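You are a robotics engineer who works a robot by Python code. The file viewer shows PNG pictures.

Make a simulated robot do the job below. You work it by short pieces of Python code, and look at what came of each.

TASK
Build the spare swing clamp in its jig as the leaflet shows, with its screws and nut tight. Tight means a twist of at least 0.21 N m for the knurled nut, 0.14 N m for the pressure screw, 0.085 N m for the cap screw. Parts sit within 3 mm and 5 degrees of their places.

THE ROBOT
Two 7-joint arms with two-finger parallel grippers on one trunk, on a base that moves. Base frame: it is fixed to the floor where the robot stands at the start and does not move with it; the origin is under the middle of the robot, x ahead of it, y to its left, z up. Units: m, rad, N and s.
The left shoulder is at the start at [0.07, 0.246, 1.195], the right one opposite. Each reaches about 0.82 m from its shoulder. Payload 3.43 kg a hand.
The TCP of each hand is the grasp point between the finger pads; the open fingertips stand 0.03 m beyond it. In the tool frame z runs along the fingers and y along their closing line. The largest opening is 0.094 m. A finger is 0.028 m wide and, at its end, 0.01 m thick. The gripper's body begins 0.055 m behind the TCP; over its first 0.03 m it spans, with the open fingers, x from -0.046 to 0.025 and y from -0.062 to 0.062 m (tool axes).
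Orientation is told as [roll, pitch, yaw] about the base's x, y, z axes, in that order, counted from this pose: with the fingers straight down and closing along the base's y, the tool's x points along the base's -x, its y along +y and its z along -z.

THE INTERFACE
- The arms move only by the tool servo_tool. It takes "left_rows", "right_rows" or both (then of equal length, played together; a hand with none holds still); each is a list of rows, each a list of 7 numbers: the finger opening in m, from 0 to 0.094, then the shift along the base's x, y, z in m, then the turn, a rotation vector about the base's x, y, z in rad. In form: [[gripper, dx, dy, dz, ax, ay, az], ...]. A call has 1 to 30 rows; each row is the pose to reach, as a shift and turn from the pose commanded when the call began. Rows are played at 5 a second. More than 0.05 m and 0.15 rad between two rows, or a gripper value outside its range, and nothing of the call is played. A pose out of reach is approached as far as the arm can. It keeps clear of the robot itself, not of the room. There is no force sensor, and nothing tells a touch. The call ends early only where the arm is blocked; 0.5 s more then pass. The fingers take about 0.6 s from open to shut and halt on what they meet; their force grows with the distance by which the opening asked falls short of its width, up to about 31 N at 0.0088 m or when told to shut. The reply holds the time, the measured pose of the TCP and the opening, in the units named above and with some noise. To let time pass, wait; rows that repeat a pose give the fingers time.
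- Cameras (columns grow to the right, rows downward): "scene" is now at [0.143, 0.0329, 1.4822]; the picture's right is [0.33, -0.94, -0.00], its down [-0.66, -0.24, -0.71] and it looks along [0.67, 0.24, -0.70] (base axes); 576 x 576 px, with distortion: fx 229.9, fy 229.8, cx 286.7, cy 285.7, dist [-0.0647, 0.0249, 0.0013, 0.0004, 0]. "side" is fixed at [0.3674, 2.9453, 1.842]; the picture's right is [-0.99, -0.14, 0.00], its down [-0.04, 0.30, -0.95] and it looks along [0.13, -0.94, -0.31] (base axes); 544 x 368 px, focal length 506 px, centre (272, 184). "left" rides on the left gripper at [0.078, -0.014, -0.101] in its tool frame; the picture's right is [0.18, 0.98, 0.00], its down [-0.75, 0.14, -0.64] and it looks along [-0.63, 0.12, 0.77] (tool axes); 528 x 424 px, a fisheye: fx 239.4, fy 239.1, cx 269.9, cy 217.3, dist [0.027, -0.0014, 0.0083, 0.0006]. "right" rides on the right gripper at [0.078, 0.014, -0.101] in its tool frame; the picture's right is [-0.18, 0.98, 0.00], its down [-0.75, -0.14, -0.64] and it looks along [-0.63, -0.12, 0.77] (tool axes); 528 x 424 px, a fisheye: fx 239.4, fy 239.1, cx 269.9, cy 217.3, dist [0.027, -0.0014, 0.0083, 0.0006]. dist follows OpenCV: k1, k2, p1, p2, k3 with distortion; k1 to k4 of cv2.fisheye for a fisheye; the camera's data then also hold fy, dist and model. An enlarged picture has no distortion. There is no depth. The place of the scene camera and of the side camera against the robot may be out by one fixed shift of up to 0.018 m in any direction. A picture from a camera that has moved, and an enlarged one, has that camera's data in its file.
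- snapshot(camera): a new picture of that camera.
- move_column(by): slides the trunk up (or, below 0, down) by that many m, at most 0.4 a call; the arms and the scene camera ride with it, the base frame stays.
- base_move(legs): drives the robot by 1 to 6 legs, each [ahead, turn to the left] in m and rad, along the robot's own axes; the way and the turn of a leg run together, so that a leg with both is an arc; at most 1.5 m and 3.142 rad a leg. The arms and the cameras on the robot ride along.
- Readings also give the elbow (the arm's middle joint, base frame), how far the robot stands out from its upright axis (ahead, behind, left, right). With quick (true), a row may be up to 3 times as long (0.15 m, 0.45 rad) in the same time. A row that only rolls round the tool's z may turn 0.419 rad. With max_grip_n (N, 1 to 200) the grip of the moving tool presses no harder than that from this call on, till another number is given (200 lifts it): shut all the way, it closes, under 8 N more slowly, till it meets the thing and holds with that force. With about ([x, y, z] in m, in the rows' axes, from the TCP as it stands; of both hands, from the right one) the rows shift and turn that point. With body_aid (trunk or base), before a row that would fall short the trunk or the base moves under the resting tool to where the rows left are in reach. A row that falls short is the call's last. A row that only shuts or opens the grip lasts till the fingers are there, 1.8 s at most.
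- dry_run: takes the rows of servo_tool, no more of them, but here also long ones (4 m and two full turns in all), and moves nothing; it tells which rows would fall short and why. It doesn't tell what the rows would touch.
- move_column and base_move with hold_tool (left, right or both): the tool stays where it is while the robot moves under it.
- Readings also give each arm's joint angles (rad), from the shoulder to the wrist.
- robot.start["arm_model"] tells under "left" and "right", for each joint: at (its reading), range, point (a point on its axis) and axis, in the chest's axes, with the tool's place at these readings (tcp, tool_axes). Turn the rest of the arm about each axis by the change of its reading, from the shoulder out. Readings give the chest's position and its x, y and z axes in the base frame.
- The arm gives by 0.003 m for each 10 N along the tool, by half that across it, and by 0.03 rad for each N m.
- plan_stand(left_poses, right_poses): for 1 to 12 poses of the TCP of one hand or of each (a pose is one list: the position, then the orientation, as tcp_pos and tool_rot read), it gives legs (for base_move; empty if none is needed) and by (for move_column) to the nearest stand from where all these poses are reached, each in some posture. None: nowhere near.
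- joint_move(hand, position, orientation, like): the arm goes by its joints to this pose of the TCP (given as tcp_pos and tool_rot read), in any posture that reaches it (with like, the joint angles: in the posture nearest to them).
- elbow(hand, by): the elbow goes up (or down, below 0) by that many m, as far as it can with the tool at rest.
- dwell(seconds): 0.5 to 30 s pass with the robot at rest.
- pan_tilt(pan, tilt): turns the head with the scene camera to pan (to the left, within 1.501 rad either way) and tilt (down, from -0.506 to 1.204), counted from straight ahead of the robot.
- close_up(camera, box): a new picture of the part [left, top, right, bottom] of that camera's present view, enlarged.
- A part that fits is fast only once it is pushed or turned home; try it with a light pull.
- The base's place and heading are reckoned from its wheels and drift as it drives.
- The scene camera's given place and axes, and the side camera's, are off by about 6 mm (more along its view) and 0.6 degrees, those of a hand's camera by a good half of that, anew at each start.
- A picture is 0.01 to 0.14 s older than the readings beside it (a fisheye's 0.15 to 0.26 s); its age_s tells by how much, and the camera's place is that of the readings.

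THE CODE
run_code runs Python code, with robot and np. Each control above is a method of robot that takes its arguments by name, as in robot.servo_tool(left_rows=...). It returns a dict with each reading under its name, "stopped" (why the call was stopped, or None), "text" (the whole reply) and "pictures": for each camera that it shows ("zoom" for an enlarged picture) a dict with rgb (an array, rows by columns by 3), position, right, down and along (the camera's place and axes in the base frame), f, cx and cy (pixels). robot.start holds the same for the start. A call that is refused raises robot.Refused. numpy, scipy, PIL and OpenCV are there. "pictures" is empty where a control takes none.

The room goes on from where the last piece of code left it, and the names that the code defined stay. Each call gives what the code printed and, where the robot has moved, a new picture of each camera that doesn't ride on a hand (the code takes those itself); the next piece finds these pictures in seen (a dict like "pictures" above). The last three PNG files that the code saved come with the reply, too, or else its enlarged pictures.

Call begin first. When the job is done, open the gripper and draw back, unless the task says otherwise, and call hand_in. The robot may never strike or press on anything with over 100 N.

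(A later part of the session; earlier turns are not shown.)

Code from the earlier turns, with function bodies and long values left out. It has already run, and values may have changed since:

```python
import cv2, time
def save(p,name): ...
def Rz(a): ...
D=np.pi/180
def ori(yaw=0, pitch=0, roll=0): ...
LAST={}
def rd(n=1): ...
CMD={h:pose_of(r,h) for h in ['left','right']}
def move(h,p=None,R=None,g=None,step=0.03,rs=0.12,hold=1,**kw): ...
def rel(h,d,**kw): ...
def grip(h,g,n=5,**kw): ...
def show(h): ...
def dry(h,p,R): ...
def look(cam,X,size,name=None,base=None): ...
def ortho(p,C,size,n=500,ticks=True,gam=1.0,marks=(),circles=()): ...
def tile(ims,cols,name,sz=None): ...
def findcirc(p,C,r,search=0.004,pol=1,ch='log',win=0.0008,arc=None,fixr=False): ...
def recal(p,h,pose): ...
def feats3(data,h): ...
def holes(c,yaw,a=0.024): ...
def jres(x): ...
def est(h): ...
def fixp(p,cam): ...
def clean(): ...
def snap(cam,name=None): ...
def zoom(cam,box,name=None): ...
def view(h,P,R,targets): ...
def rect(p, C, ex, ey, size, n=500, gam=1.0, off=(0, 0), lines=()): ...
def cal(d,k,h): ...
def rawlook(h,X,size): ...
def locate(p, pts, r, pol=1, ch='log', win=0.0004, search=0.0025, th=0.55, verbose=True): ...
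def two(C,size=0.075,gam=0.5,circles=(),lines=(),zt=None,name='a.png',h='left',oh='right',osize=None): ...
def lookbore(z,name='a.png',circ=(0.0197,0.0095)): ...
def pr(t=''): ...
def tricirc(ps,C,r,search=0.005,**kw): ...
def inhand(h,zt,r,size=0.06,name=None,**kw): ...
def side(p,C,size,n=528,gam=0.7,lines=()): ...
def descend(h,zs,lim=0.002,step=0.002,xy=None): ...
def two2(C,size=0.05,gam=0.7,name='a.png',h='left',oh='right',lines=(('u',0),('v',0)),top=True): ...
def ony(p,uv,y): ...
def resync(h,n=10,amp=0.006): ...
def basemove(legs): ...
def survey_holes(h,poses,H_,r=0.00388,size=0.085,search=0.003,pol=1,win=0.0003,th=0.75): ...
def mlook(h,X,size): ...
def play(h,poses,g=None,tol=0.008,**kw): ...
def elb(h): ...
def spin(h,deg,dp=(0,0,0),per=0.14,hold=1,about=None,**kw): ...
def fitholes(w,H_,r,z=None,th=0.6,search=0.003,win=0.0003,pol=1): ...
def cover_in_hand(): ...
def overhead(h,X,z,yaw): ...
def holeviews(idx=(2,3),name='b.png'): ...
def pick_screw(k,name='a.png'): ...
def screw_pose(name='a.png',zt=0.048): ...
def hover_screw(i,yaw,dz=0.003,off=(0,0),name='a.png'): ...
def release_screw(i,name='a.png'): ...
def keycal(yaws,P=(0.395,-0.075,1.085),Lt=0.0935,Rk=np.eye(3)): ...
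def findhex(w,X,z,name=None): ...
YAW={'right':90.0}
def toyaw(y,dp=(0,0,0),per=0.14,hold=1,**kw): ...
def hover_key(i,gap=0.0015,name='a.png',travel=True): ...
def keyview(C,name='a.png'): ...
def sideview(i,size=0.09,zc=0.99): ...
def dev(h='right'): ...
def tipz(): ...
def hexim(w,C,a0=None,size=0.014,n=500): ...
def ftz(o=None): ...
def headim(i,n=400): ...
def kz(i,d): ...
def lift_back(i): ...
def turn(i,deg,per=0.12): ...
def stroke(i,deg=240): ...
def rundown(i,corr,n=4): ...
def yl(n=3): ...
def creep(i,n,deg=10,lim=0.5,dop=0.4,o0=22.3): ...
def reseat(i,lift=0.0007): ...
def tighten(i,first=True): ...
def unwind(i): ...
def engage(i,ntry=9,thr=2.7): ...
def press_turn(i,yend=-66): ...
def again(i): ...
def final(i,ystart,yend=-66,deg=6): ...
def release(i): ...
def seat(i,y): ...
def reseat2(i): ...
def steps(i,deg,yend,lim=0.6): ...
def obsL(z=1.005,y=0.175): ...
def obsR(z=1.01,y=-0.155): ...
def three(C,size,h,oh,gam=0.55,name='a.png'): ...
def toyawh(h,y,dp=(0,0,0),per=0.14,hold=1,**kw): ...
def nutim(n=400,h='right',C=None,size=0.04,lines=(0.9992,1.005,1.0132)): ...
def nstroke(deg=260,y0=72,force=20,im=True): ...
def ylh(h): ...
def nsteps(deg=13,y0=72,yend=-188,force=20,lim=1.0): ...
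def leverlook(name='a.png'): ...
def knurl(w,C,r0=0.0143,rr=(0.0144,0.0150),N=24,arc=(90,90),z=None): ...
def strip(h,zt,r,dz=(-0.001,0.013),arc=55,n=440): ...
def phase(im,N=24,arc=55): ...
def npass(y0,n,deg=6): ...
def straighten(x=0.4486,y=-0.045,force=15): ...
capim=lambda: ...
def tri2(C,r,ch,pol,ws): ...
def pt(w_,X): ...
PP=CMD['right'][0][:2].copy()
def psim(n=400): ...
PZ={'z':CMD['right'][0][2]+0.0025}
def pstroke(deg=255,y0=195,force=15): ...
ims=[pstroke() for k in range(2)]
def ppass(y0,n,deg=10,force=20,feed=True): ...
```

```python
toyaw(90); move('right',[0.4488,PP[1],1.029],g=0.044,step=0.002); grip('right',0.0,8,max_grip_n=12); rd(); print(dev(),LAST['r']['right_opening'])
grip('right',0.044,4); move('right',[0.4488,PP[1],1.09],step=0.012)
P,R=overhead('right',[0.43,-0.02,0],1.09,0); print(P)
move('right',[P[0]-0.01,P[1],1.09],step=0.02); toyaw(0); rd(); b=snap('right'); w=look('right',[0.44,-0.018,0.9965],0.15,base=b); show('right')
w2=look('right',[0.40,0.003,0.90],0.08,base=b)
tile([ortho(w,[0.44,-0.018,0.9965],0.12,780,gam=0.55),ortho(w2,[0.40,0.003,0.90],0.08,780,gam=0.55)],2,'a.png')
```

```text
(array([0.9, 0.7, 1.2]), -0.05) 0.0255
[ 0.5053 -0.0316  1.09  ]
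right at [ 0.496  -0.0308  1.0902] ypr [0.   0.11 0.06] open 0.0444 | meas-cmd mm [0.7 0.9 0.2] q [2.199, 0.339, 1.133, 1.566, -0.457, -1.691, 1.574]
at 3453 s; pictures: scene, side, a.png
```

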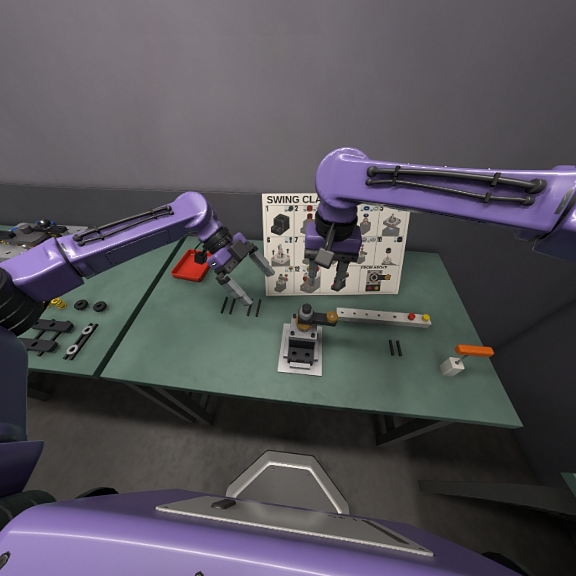

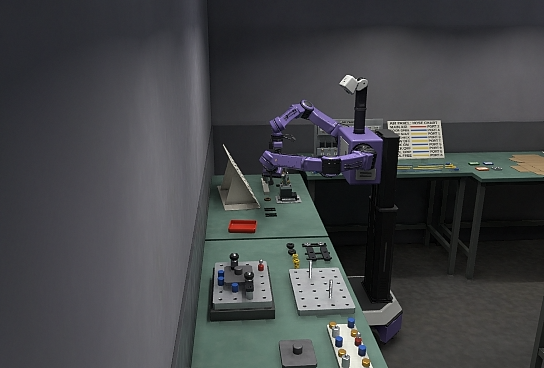

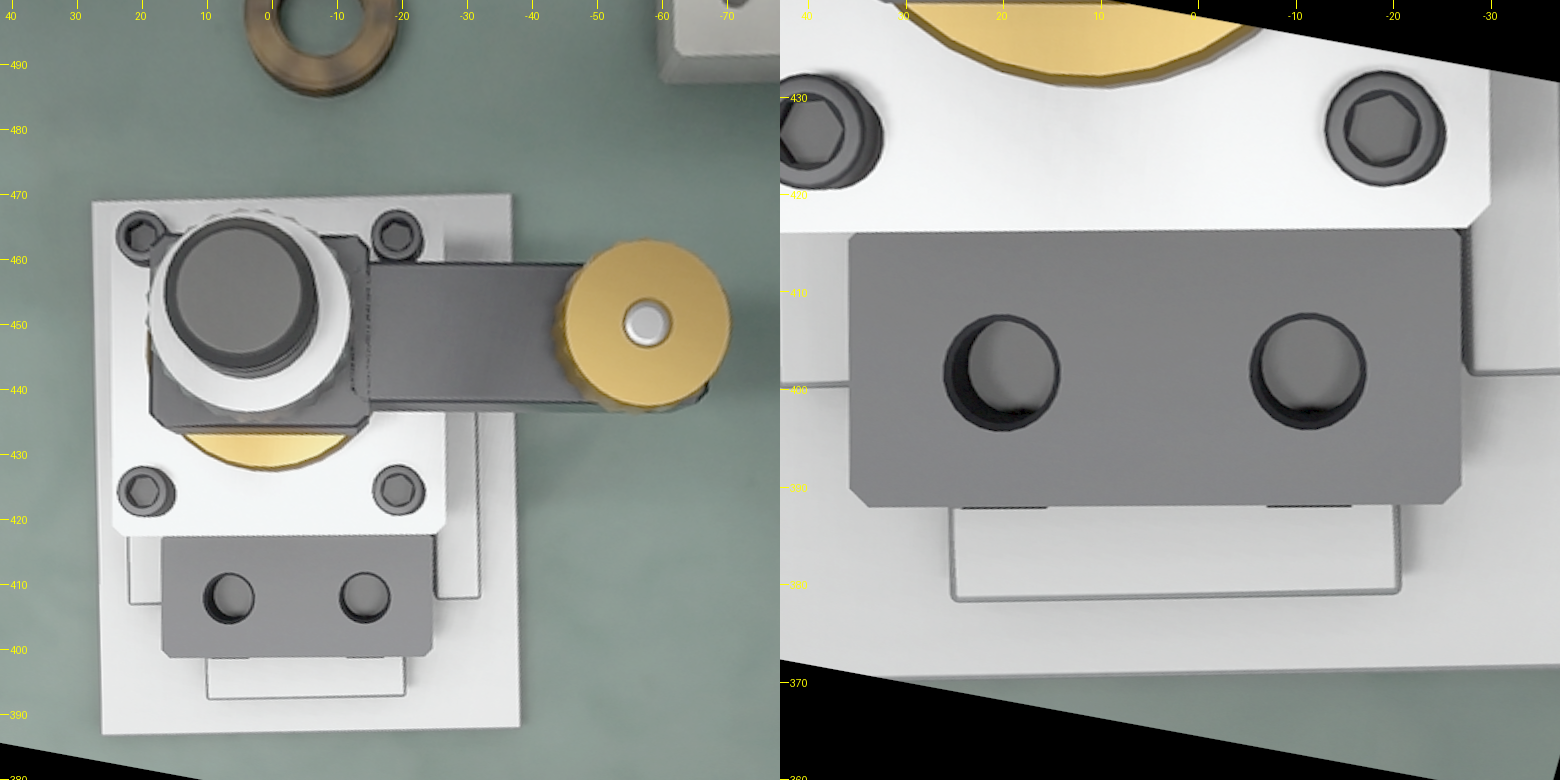

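```python
wa=w2
move('left',[0.50,0.17,1.06],step=0.02); move('left',[0.42,0.19,1.03],ori(-90,-42),step=0.02,rs=0.1)
print(dry('left',[0.405,0.155,0.945],ori(-90,-42)))
move('left',[0.405,0.17,0.945],step=0.012); show('left'); rd()
move('right',[0.40,-0.06,1.10],step=0.02)
print(dry('right',[0.37,-0.01,1.02],ori(0,-15)))
move('right',[0.375,-0.01,1.08],ori(0,-15),step=0.02,rs=0.08); move('right',[0.375,-0.005,1.02],step=0.012); rd(); show('right')
wb=look('right',[0.40,0.004,0.895],0.08)
o=look('left',[0.40,0.004,0.90],0.09)
tile([ortho(wb,[0.40,0.004,0.8945],0.07,528,gam=0.55),rect(o,[0.40,0.0205,0.90],[-1,0,0],[0,0,1],0.07,528,gam=0.55,off=(-0.40,0.90)),cv2.resize(snap('left')['rgb'],(658,528))],3,'a.png')
```

```text
every row is in reach
left at [0.4061 0.1703 0.9438] ypr [-89.78 -42.    -0.11] open 0.0939 | meas-cmd mm [ 1.1  0.3 -1.2] q [1.695, 1.29, 1.201, 2.154, -0.796, -0.993, -0.749]
every row is in reach
right at [ 0.3738 -0.0052  1.0205] ypr [ -0.06 -14.61  -0.06] open 0.0444 | meas-cmd mm [-1.2 -0.2  0.5] q [2.344, 0.319, 1.1, 2.161, -0.932, -1.274, 2.025]
at 3464 s; pictures: scene, side, a.png
```

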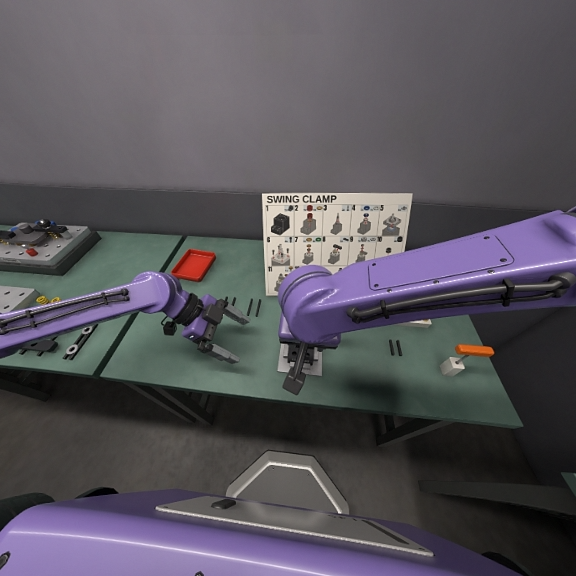

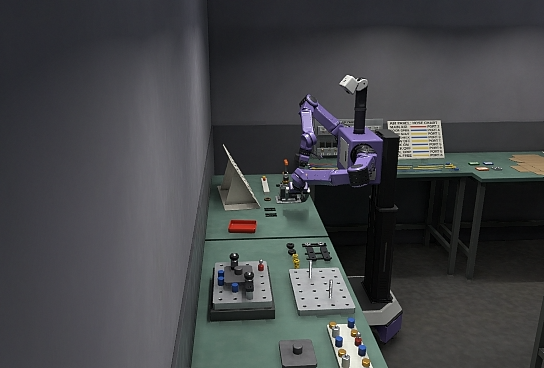

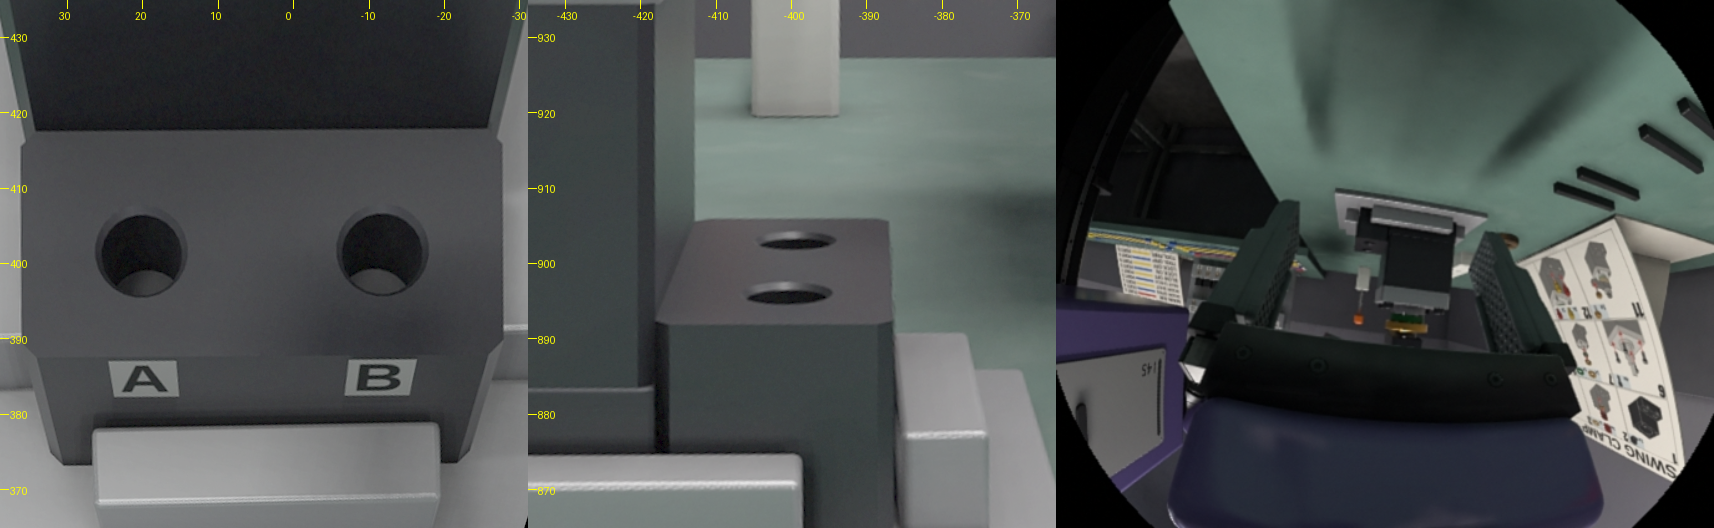

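```python
PA=np.array([0.4016,0.0202,0.8955]); PB=np.array([0.4017,-0.0118,0.8955]); RT=ori(0,-15)
print(dry('right',[0.39,0.02,0.925],RT))
OFF=np.array([-0.0106,0,0.021])
RP=np.array([0.5531,-0.2982,0.8943]); YP=np.array([0.5538,-0.3379,0.8943])
move('right',[0.36,-0.02,1.09],step=0.015); move('right',[0.42,-0.16,1.09],step=0.025); move('right',[0.53,-0.28,1.04],step=0.025); resync('right',8)
move('right',RP+OFF+[0,0,0.05],RT,g=0.030,step=0.02); move('right',RP+OFF+[0,0,0.02],step=0.008); rd(); show('right')
w=look('right',RP,0.07); f=findcirc(w,RP,0.0078,0.002,pol=0,ch='log'); print(f and (f['C'],f['r'],f['inl']))
tile([ortho(w,RP,0.05,528,marks=[RP],circles=[(RP,0.0088)],gam=0.7),w],2,'a.png')
```

```text
every row is in reach
right resync [-0.05  0.63  0.72] [ 0.06 -1.01  0.82] [0.77 0.69 0.55]
right at [ 0.5422 -0.2978  0.9359] ypr [  0.17 -14.9   -0.11] open 0.0302 | meas-cmd mm [-0.3  0.4  0.6] q [2.04, 1.063, 0.883, 1.848, -1.269, -1.25, 1.122]
(array([ 0.5527, -0.2981,  0.8943]), np.float64(0.007779709313976572), 0.7222222222222222)
at 3480 s; pictures: scene, side, a.png
```

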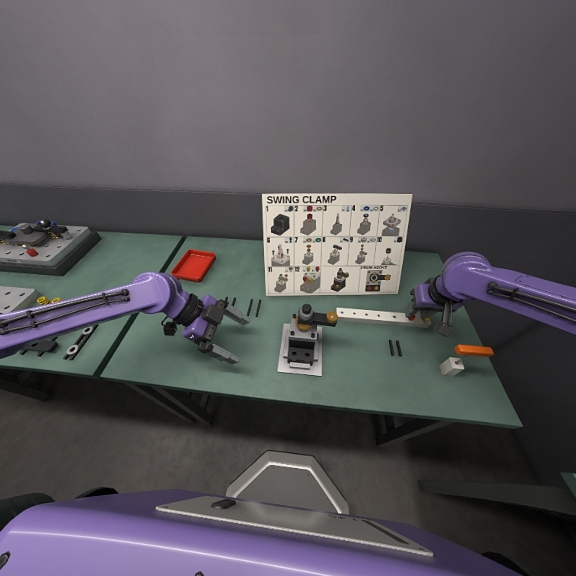

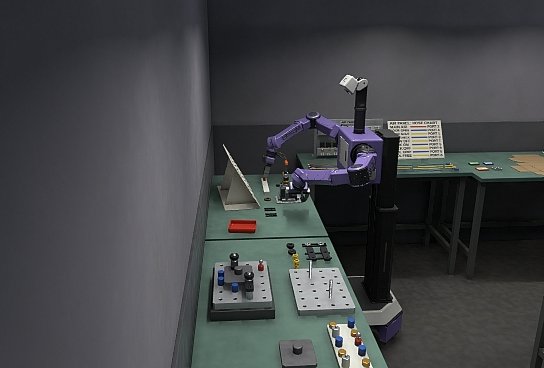

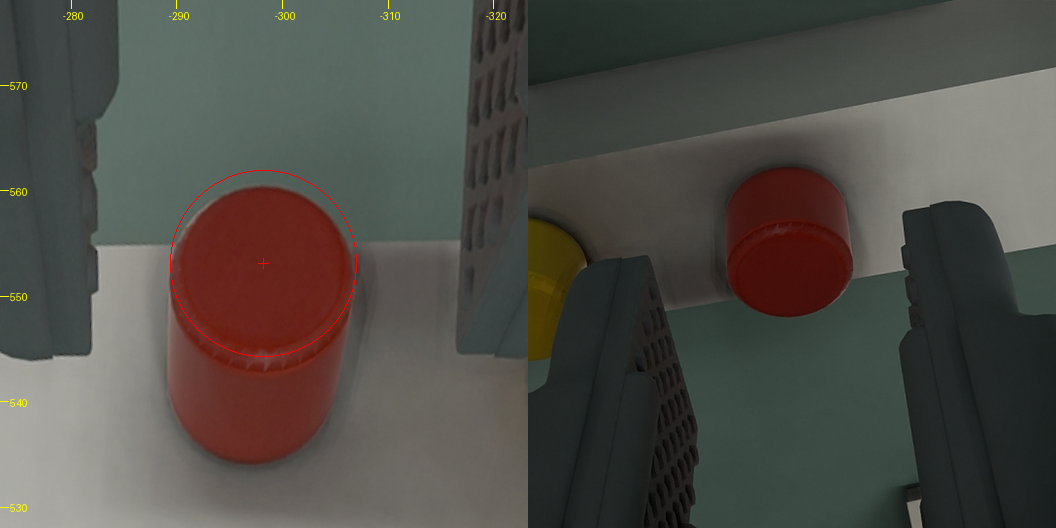

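```python
def pickplug(X):
    move('right',X+OFF+[0,0,0.005],step=0.005); move('right',X+OFF,step=0.003); rd(); print(dev())
    grip('right',0.0,6,max_grip_n=28); print(LAST['r']['right_opening'])
    rel('right',(0,0,0.03),step=0.004); rd(); print(LAST['r']['right_opening'],dev())
    Cc=X+[0,0,0.03]; w=look('right',Cc+[0,0,-0.008],0.06)
    tile([ortho(w,Cc,0.05,528,marks=[Cc],circles=[(Cc,0.0078)],gam=0.7),w],2,'b.png')
    assert 0.015<LAST['r']['right_opening']<0.02
def toport(Pt):
    move('right',[0.52,-0.28,1.0],step=0.02); move('right',[0.42,-0.2,1.05],step=0.025); move('right',[0.355,-0.10,1.05],step=0.02)
    move('right',[0.355,Pt[1],1.04],step=0.02); move('right',[0.372,Pt[1],0.985],step=0.01)
    move('right',Pt+OFF+[0,0,0.0125+0.022],step=0.006); rd(); show('right')
def portview(Pt,zc=0.012,size=0.05,name='a.png'):
    C=Pt+[0,0,zc]; w=look('right',C,size*1.2); o=look('left',C,size*1.2); o2=look('left',[0.41,Pt[1],0.96],0.15)
    tile([side(w,C,size,528,0.6,lines=[('u',0)]),rect(o,C,[-1,0,0],[0,0,1],size,528,gam=0.55,off=(0,C[2]),lines=[('u',0),('v',Pt[2])]),rect(o2,[0.41,Pt[1],0.96],[-1,0,0],[0,0,1],0.14,528,gam=0.55,off=(-0.41,0.96))],3,name); return w,o
pickplug(RP); toport(PA); w,o=portview(PA)
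```

```text
(array([-0.8, -0.5,  0.6]), 0.14)
0.0165
0.0165 (array([ 1.1, -0.6, -0.1]), 0.17)
right at [0.3918 0.0193 0.9513] ypr [  0.11 -14.9    0.  ] open 0.0165 | meas-cmd mm [ 0.8 -0.9  0.3] q [2.149, 0.192, 1.045, 2.056, -1.15, -1.21, 2.101]
at 3498 s; pictures: scene, side, b.png, a.png
```

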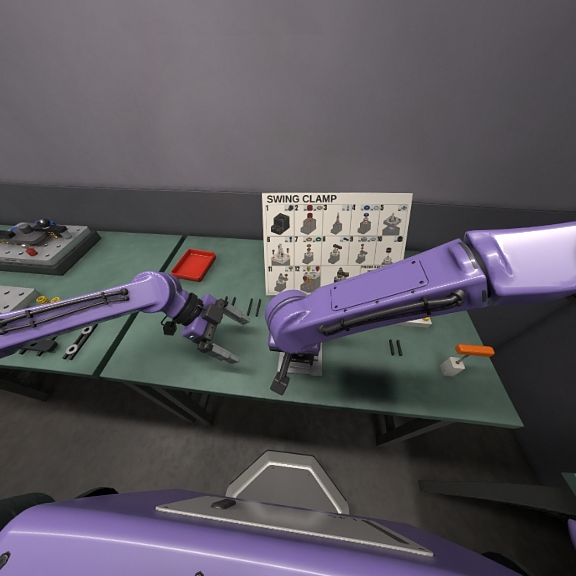

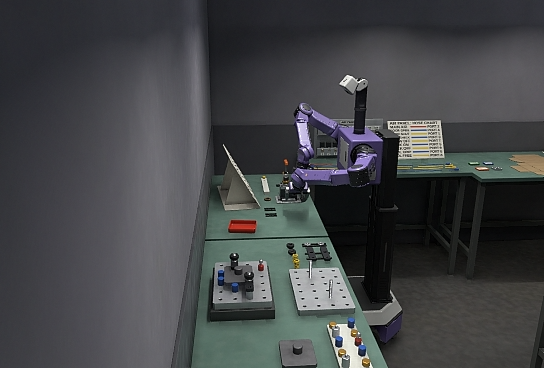

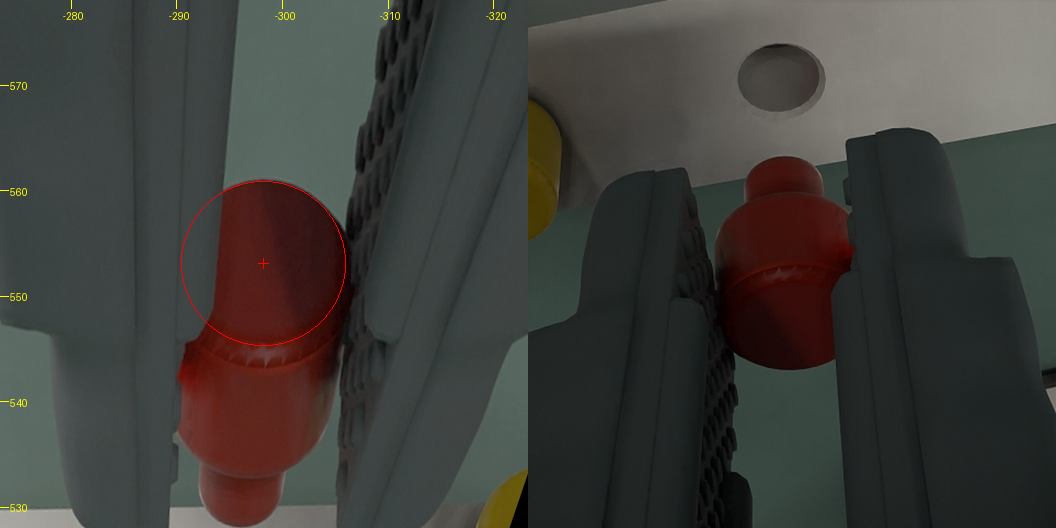

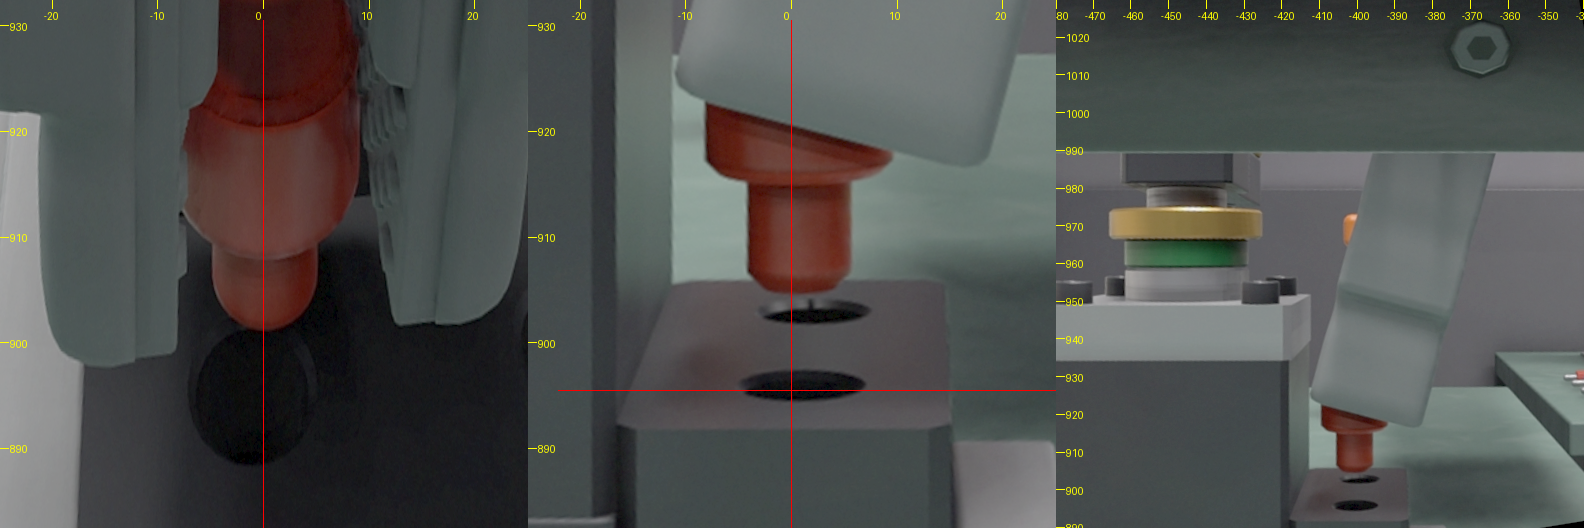

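```python
rel('right',(-0.0003,0.0010,-0.0075),step=0.003); rd(); print(dev())
portview(PA,zc=0.005,size=0.035,name='b.png'); z0=CMD['right'][0][2]
grip('right',0.0,2,max_grip_n=200)
ok=descend('right',list(np.arange(z0-0.002,z0-0.0175,-0.0015)),lim=0.005,step=0.0015); print(ok)
w,o=portview(PA,zc=0.008)
```

```text
(array([0.3, 0.2, 0. ]), 0.11)
z 941.5 dev [-0.7 -0.9 -0.8] [  0.11 -14.9    0.  ]
z 940.0 dev [ 0.6 -0.7  1.5] [  0.11 -14.9    0.  ]
z 938.5 dev [-0.4 -0.9 -0.6] [  0.11 -14.9    0.  ]
z 937.0 dev [ 0.3 -0.  -0.7] [  0.11 -14.84  -0.  ]
z 935.5 dev [-0.1  0.6 -0.6] [  0.11 -14.84  -0.  ]
z 934.0 dev [-1.3 -0.4  1.3] [  0.11 -14.84  -0.  ]
z 932.5 dev [-0.  -0.2 -0.3] [  0.11 -14.84  -0.  ]
z 931.0 dev [-1.1 -0.7 -1. ] [  0.11 -14.84  -0.  ]
z 929.5 dev [-1.2 -0.8  0.4] [  0.11 -14.95  -0.06]
z 928.0 dev [-1.3 -0.7  1.9] [  0.29 -15.13  -0.11]
z 926.5 dev [-1.3 -0.5  3.3] [  0.17 -15.13   0.06]
True
at 3511 s; pictures: scene, side, b.png, a.png
```

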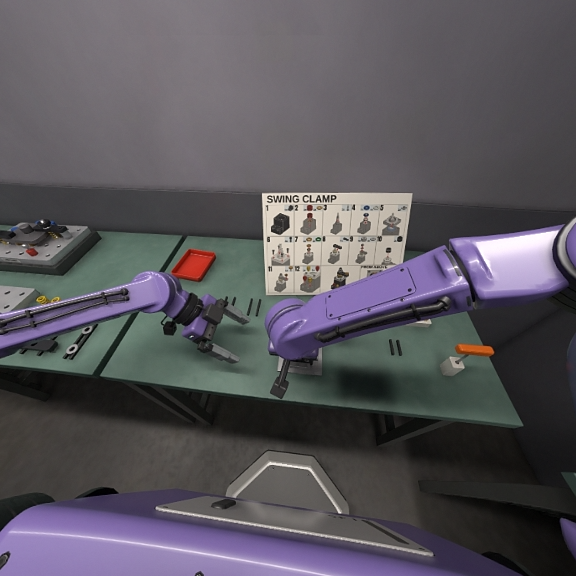

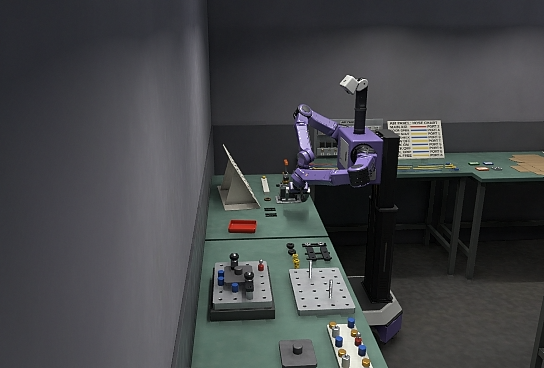

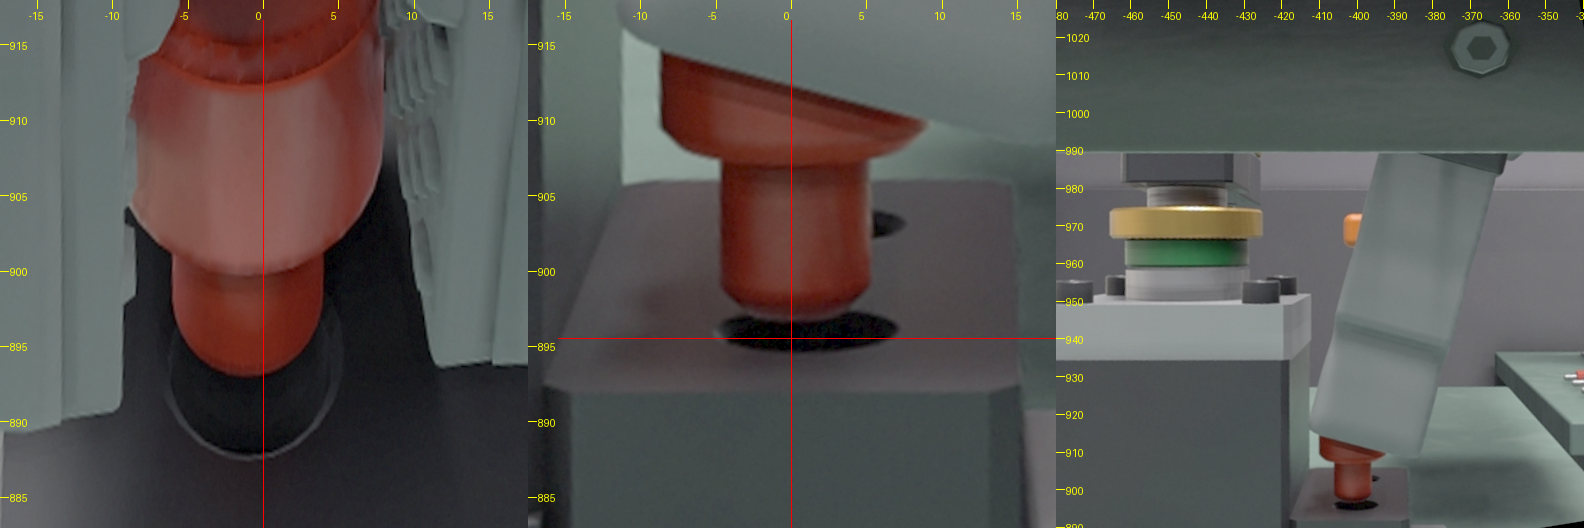

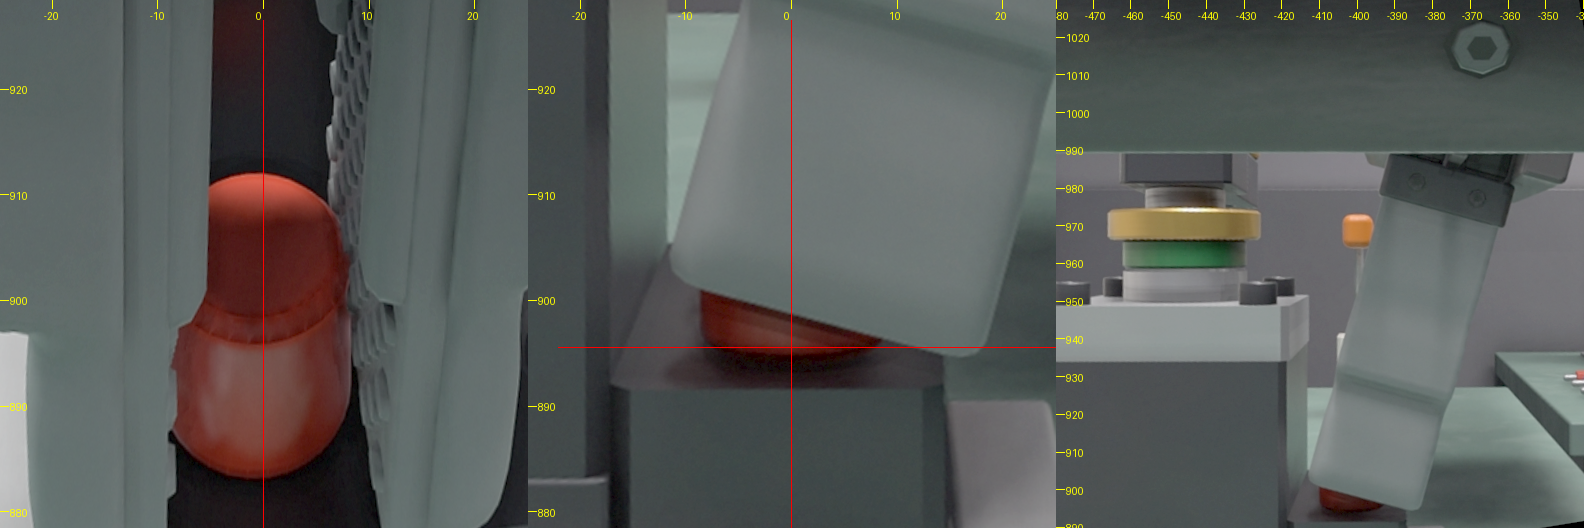

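```python
def plugim(Pt):
    C=Pt+[0,0,0.006]; o=look('left',C,0.04); return rect(o,C,[-1,0,0],[0,0,1],0.032,400,gam=0.55,off=(0,C[2]),lines=[('v',0.8955)])
def homeplug(Pt,gopen):
    ims=[plugim(Pt)]; z=CMD['right'][0][2]
    descend('right',[z-0.0015,z-0.003],lim=0.007,step=0.0015); ims.append(plugim(Pt))
    d=dev()[0][2]; rel('right',(0,0,d*1e-3),step=0.0015); rd(); print('relaxed',dev())
    grip('right',gopen,4); rd(); print(dev())
    grip('right',0.0,8,max_grip_n=3); print(LAST['r']['right_opening']); ims.append(plugim(Pt))
    rel('right',(0,0,0.003),step=0.0007); rd(); print('pull',dev(),LAST['r']['right_opening']); ims.append(plugim(Pt))
    tile(ims,4,'a.png')
homeplug(PA,0.026)
```

```text
z 925.0 dev [-1.4 -0.6  4.5] [  0.17 -15.47  -0.06]
z 923.5 dev [-1.5 -0.6  6. ] [  0.17 -15.53  -0.06]
relaxed (array([-1.3, -0.6,  0.1]), 0.16)
(array([-0.8, -1.2, -0.6]), 0.16)
0.0175
pull (array([ 1.2, -0.2, -1. ]), 0.2) 0.0176
at 3522 s; pictures: scene, side, a.png
```

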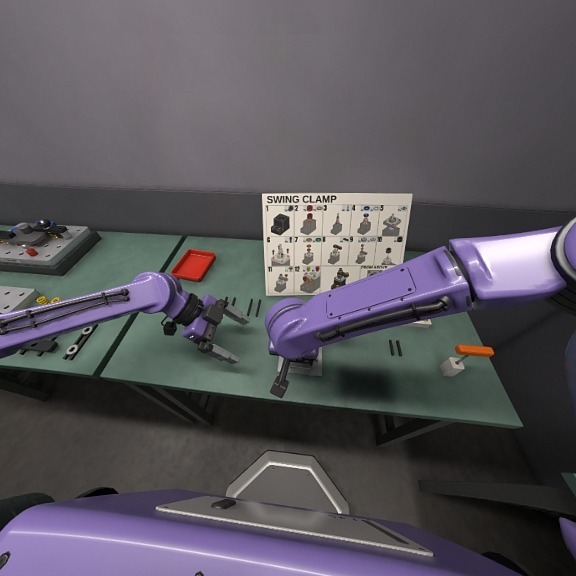

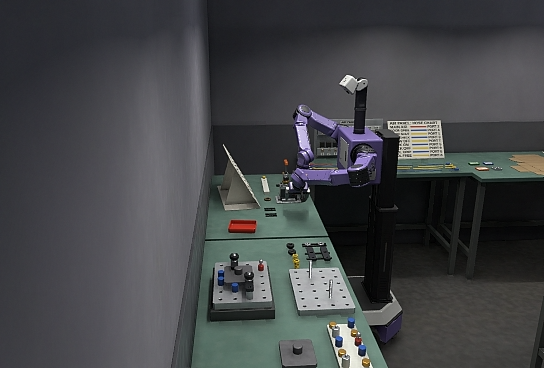

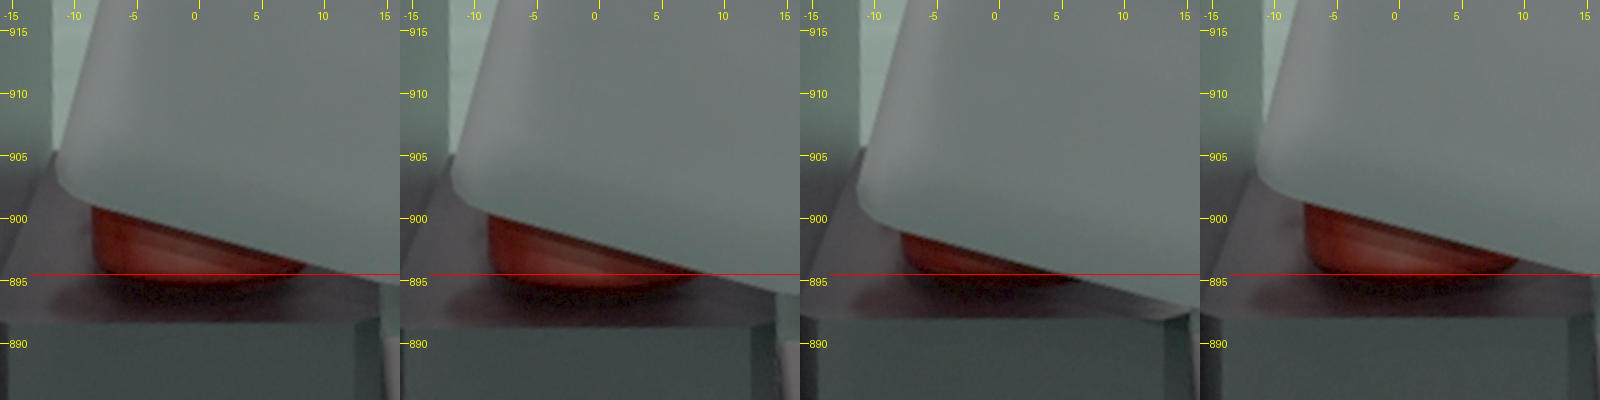

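```python
def backout(Pt):
    p=CMD['right'][0]; move('right',p+[0,0,0.02],step=0.005); move('right',[0.372,Pt[1],0.985],step=0.01); move('right',[0.355,Pt[1],1.04],step=0.015)
grip('right',0.026,4,max_grip_n=200); backout(PA); imA=plugim(PA)
move('right',[0.355,-0.10,1.05],step=0.02); move('right',[0.42,-0.2,1.05],step=0.025); move('right',[0.52,-0.30,1.03],step=0.025); resync('right',8)
move('right',YP+OFF+[0,0,0.05],RT,g=0.030,step=0.02); move('right',YP+OFF+[0,0,0.02],step=0.008); rd(); show('right')
w=look('right',YP,0.07)
tile([ortho(w,YP,0.05,528,marks=[YP],circles=[(YP,0.0078)],gam=0.7),cv2.resize(imA,(528,528))],2,'a.png')
```

```text
right resync [ 0.14 -0.77  0.12] [0.14 2.37 0.48] [0.61 0.57 0.62]
right at [ 0.544  -0.3378  0.9347] ypr [  0.23 -14.78   0.06] open 0.0296 | meas-cmd mm [ 0.8  0.1 -0.6] q [2.089, 1.136, 0.834, 1.817, -1.243, -1.248, 1.004]
at 3542 s; pictures: scene, side, a.png
```

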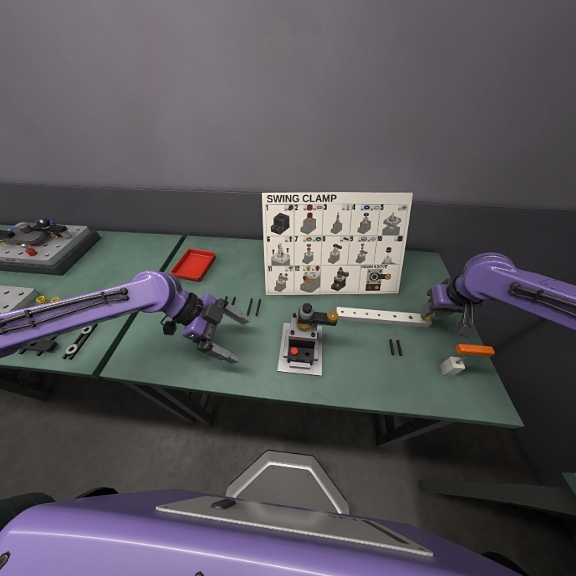

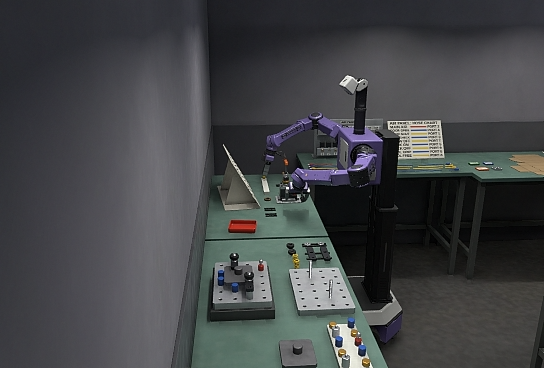

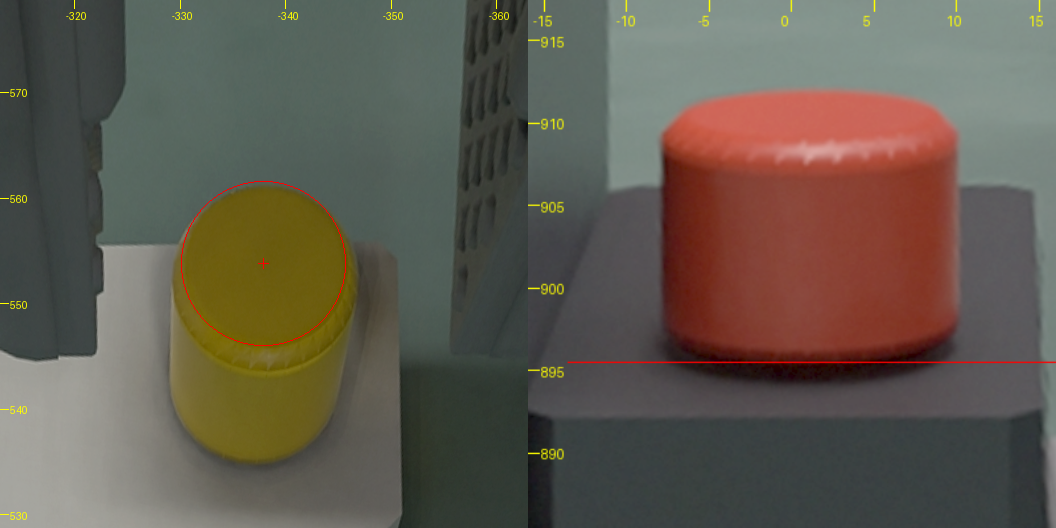

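```python
Q=Rz(-35*D); YP=np.array([0.5536,-0.3379,0.8943])
move('right',YP+OFF+[0,0,0.035],step=0.008); move('right',YP+Q@OFF+[0,0,0.035],Q@RT,step=0.01,rs=0.1)
OFF0=OFF.copy(); OFF=Q@OFF0
move('right',YP+OFF+[0,0,0.015],step=0.008)
try: pickplug(YP)
finally: OFF=OFF0
move('right',[0.53,-0.30,1.02],step=0.015); move('right',[0.52,-0.27,1.04],RT,step=0.015,rs=0.1)
move('right',[0.42,-0.2,1.05],step=0.025); move('right',[0.355,-0.10,1.05],step=0.02)
move('right',[0.355,PB[1],1.04],step=0.02); move('right',[0.372,PB[1],0.985],step=0.01)
move('right',PB+OFF+[0,0.0005,0.0125+0.022],step=0.006); rd(); show('right')
w,o=portview(PB)
```

```text
(array([ 1.9, -0.1,  0.9]), -0.04)
0.0166
0.0166 (array([-0.6, -0.4, -0.6]), -0.04)
right at [ 0.391  -0.011   0.9503] ypr [  0.06 -14.95   0.06] open 0.0166 | meas-cmd mm [-0.1  0.3 -0.7] q [2.154, 0.302, 1.021, 2.14, -1.199, -1.218, 2.094]
at 3565 s; pictures: scene, side, b.png, a.png
```

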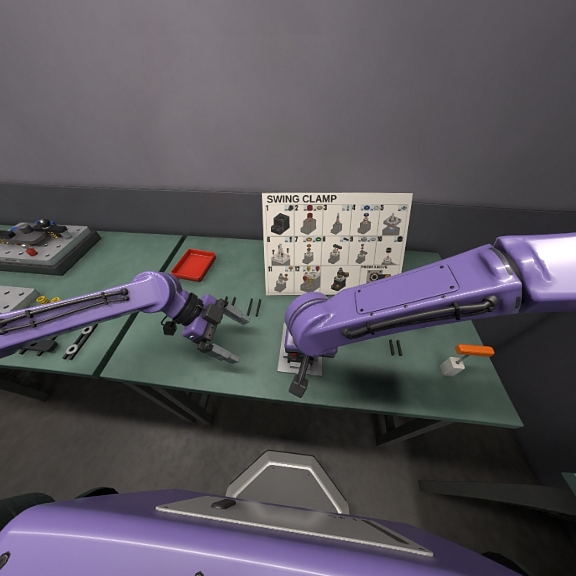

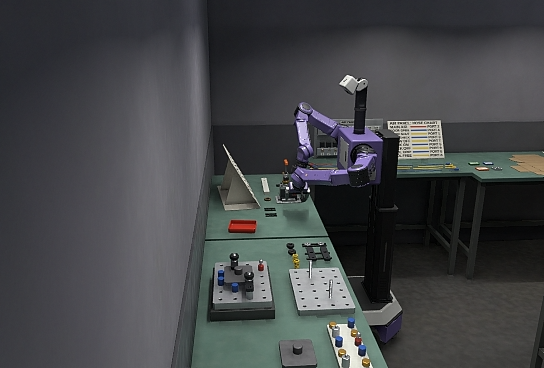

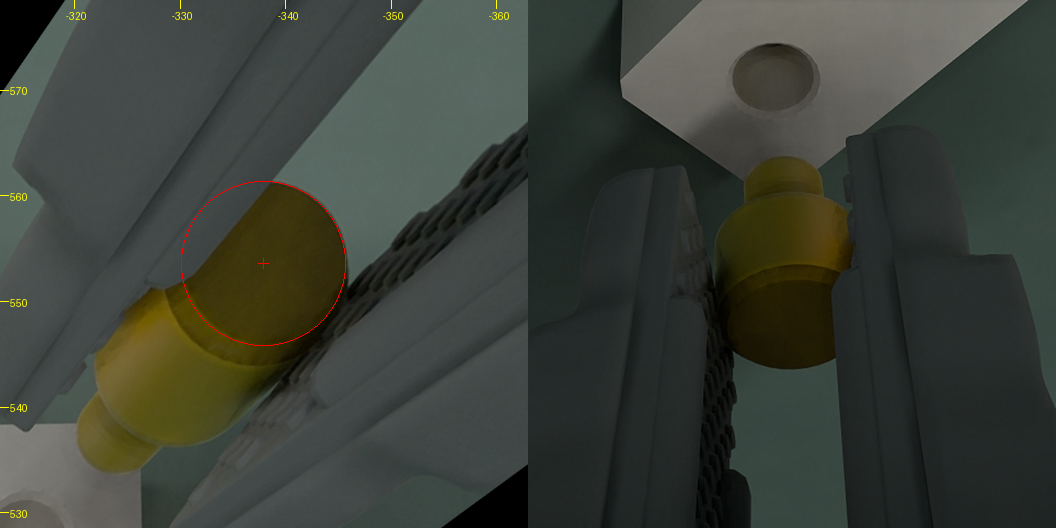

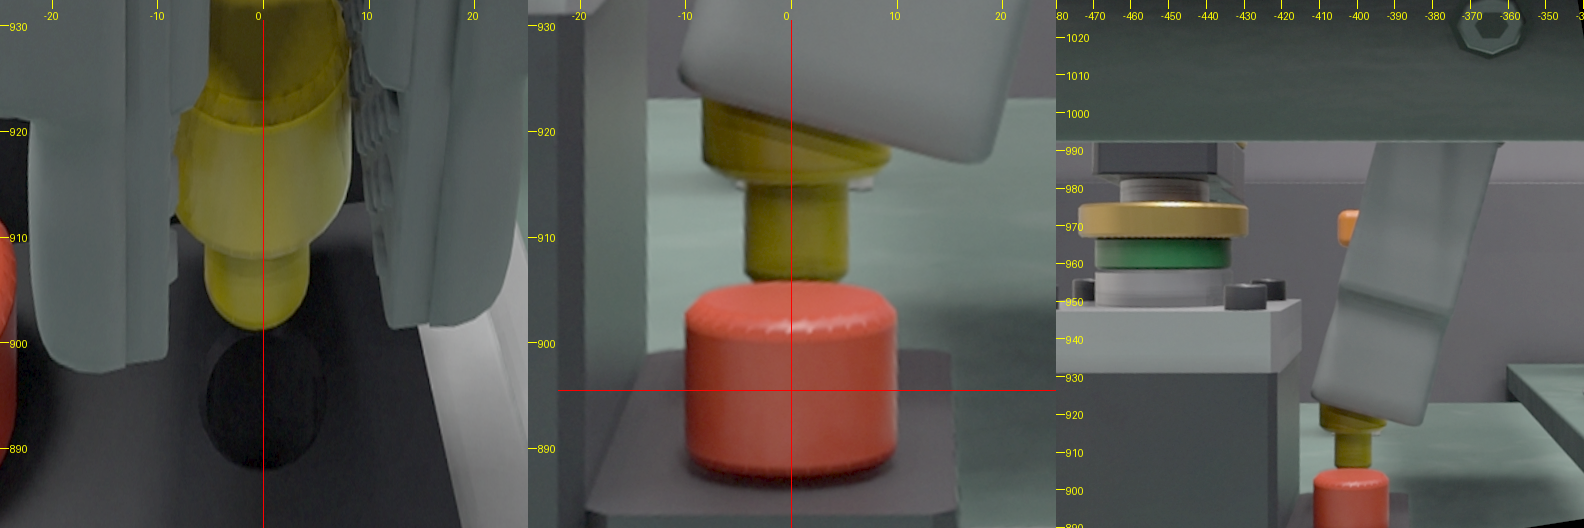

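```python
rel('right',(-0.0006,-0.0006,-0.0075),step=0.003); rd(); print(dev())
z0=CMD['right'][0][2]; grip('right',0.0,2,max_grip_n=200)
ok=descend('right',list(np.arange(z0-0.002,z0-0.0175,-0.0015)),lim=0.005,step=0.0015); print(ok)
w,o=portview(PB,zc=0.008)
```

```text
(array([-0.7,  0.8, -1.8]), 0.07)
z 941.5 dev [-1.   1.3 -0.3] [  0.06 -14.95   0.06]
z 940.0 dev [-1.2  0.9  0.9] [  0.06 -14.95   0.06]
z 938.5 dev [0.  0.2 0.7] [  0.06 -14.84   0.06]
z 937.0 dev [ 0.1  0.4 -0. ] [  0.06 -14.95   0.06]
z 935.5 dev [-0.5  1.  -0.2] [  0.06 -14.95   0.06]
z 934.0 dev [-0.7  0.6 -0. ] [  0.06 -14.95   0.06]
z 932.5 dev [0.6 0.9 0.1] [  0.06 -14.95   0.06]
z 931.0 dev [-0.3  0.7 -0.3] [  0.06 -15.01   0.06]
z 929.5 dev [-0.7  1.2  1. ] [  0.17 -15.01  -0.06]
z 928.0 dev [-0.7  1.2  2.4] [  0.11 -15.18   0.  ]
z 926.5 dev [-0.7  1.2  3.9] [  0.11 -15.3   -0.06]
True
at 3578 s; pictures: scene, side, a.png
```

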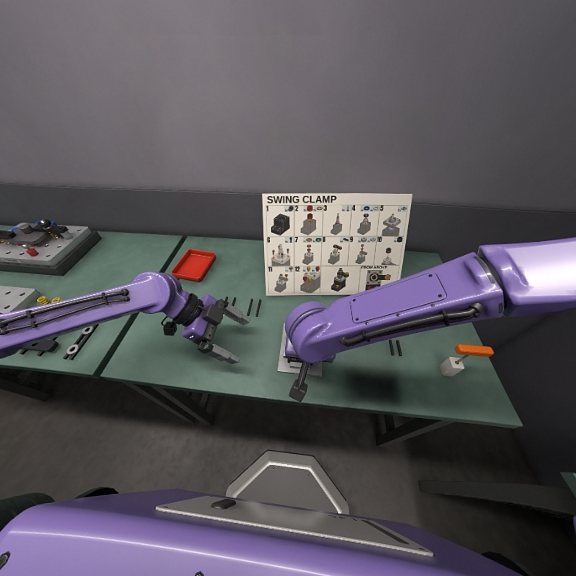

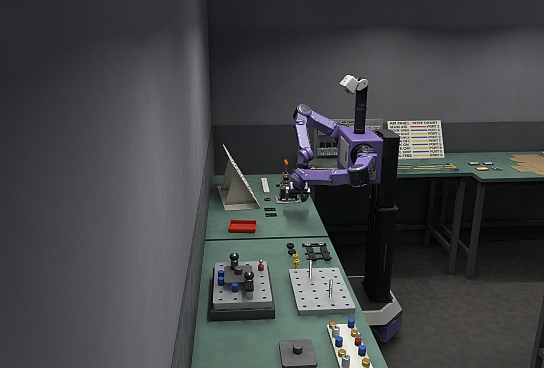

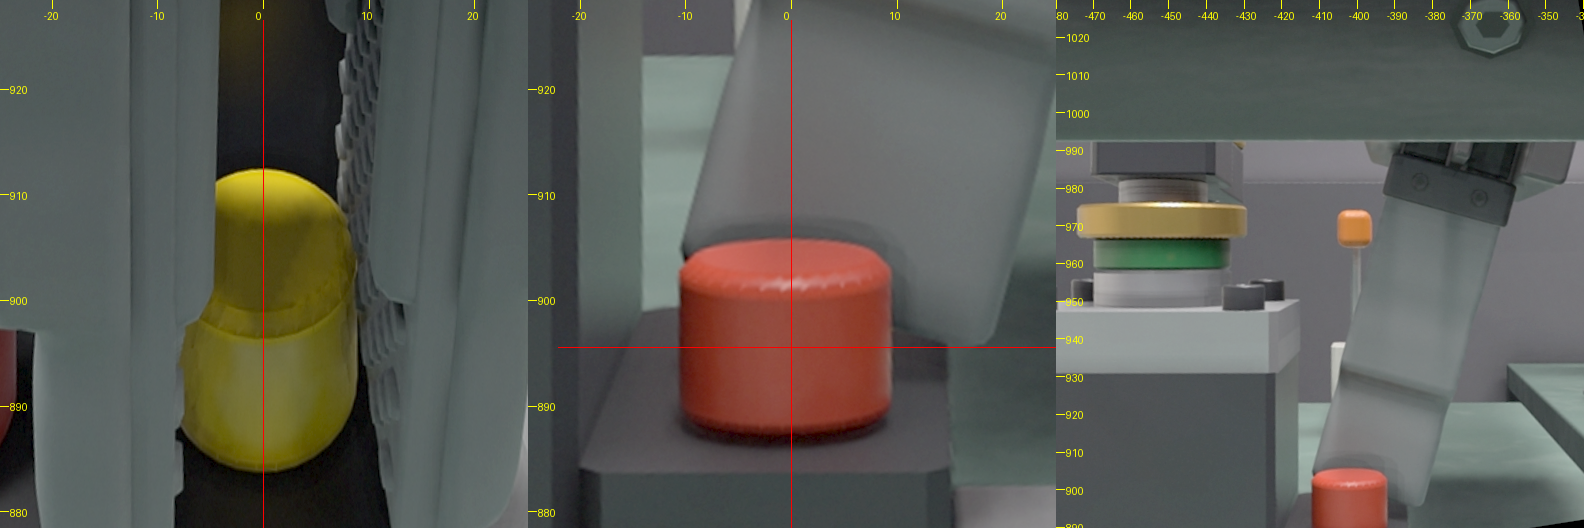

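```python
def plugim2(Pt):
    C=Pt+[0,0,0.004]; w=look('right',C,0.05); return side(w,C,0.045,400,0.55,lines=[('v',0.8955)])
_pi=plugim; plugim=plugim2
try: homeplug(PB,0.0212)
finally: plugim=_pi
```

```text
z 925.0 dev [-0.9  0.   5.5] [  0.06 -15.47   0.11]
z 923.5 dev [-1.   0.   6.9] [  0.06 -15.58   0.11]
relaxed (array([-0.7,  0.1,  0.1]), 0.13)
(array([-0.6, -0.1, -0.1]), 0.07)
0.0175
pull (array([-1.1,  1.8, -1.6]), 0.23) 0.0175
at 3588 s; pictures: scene, side, a.png
```

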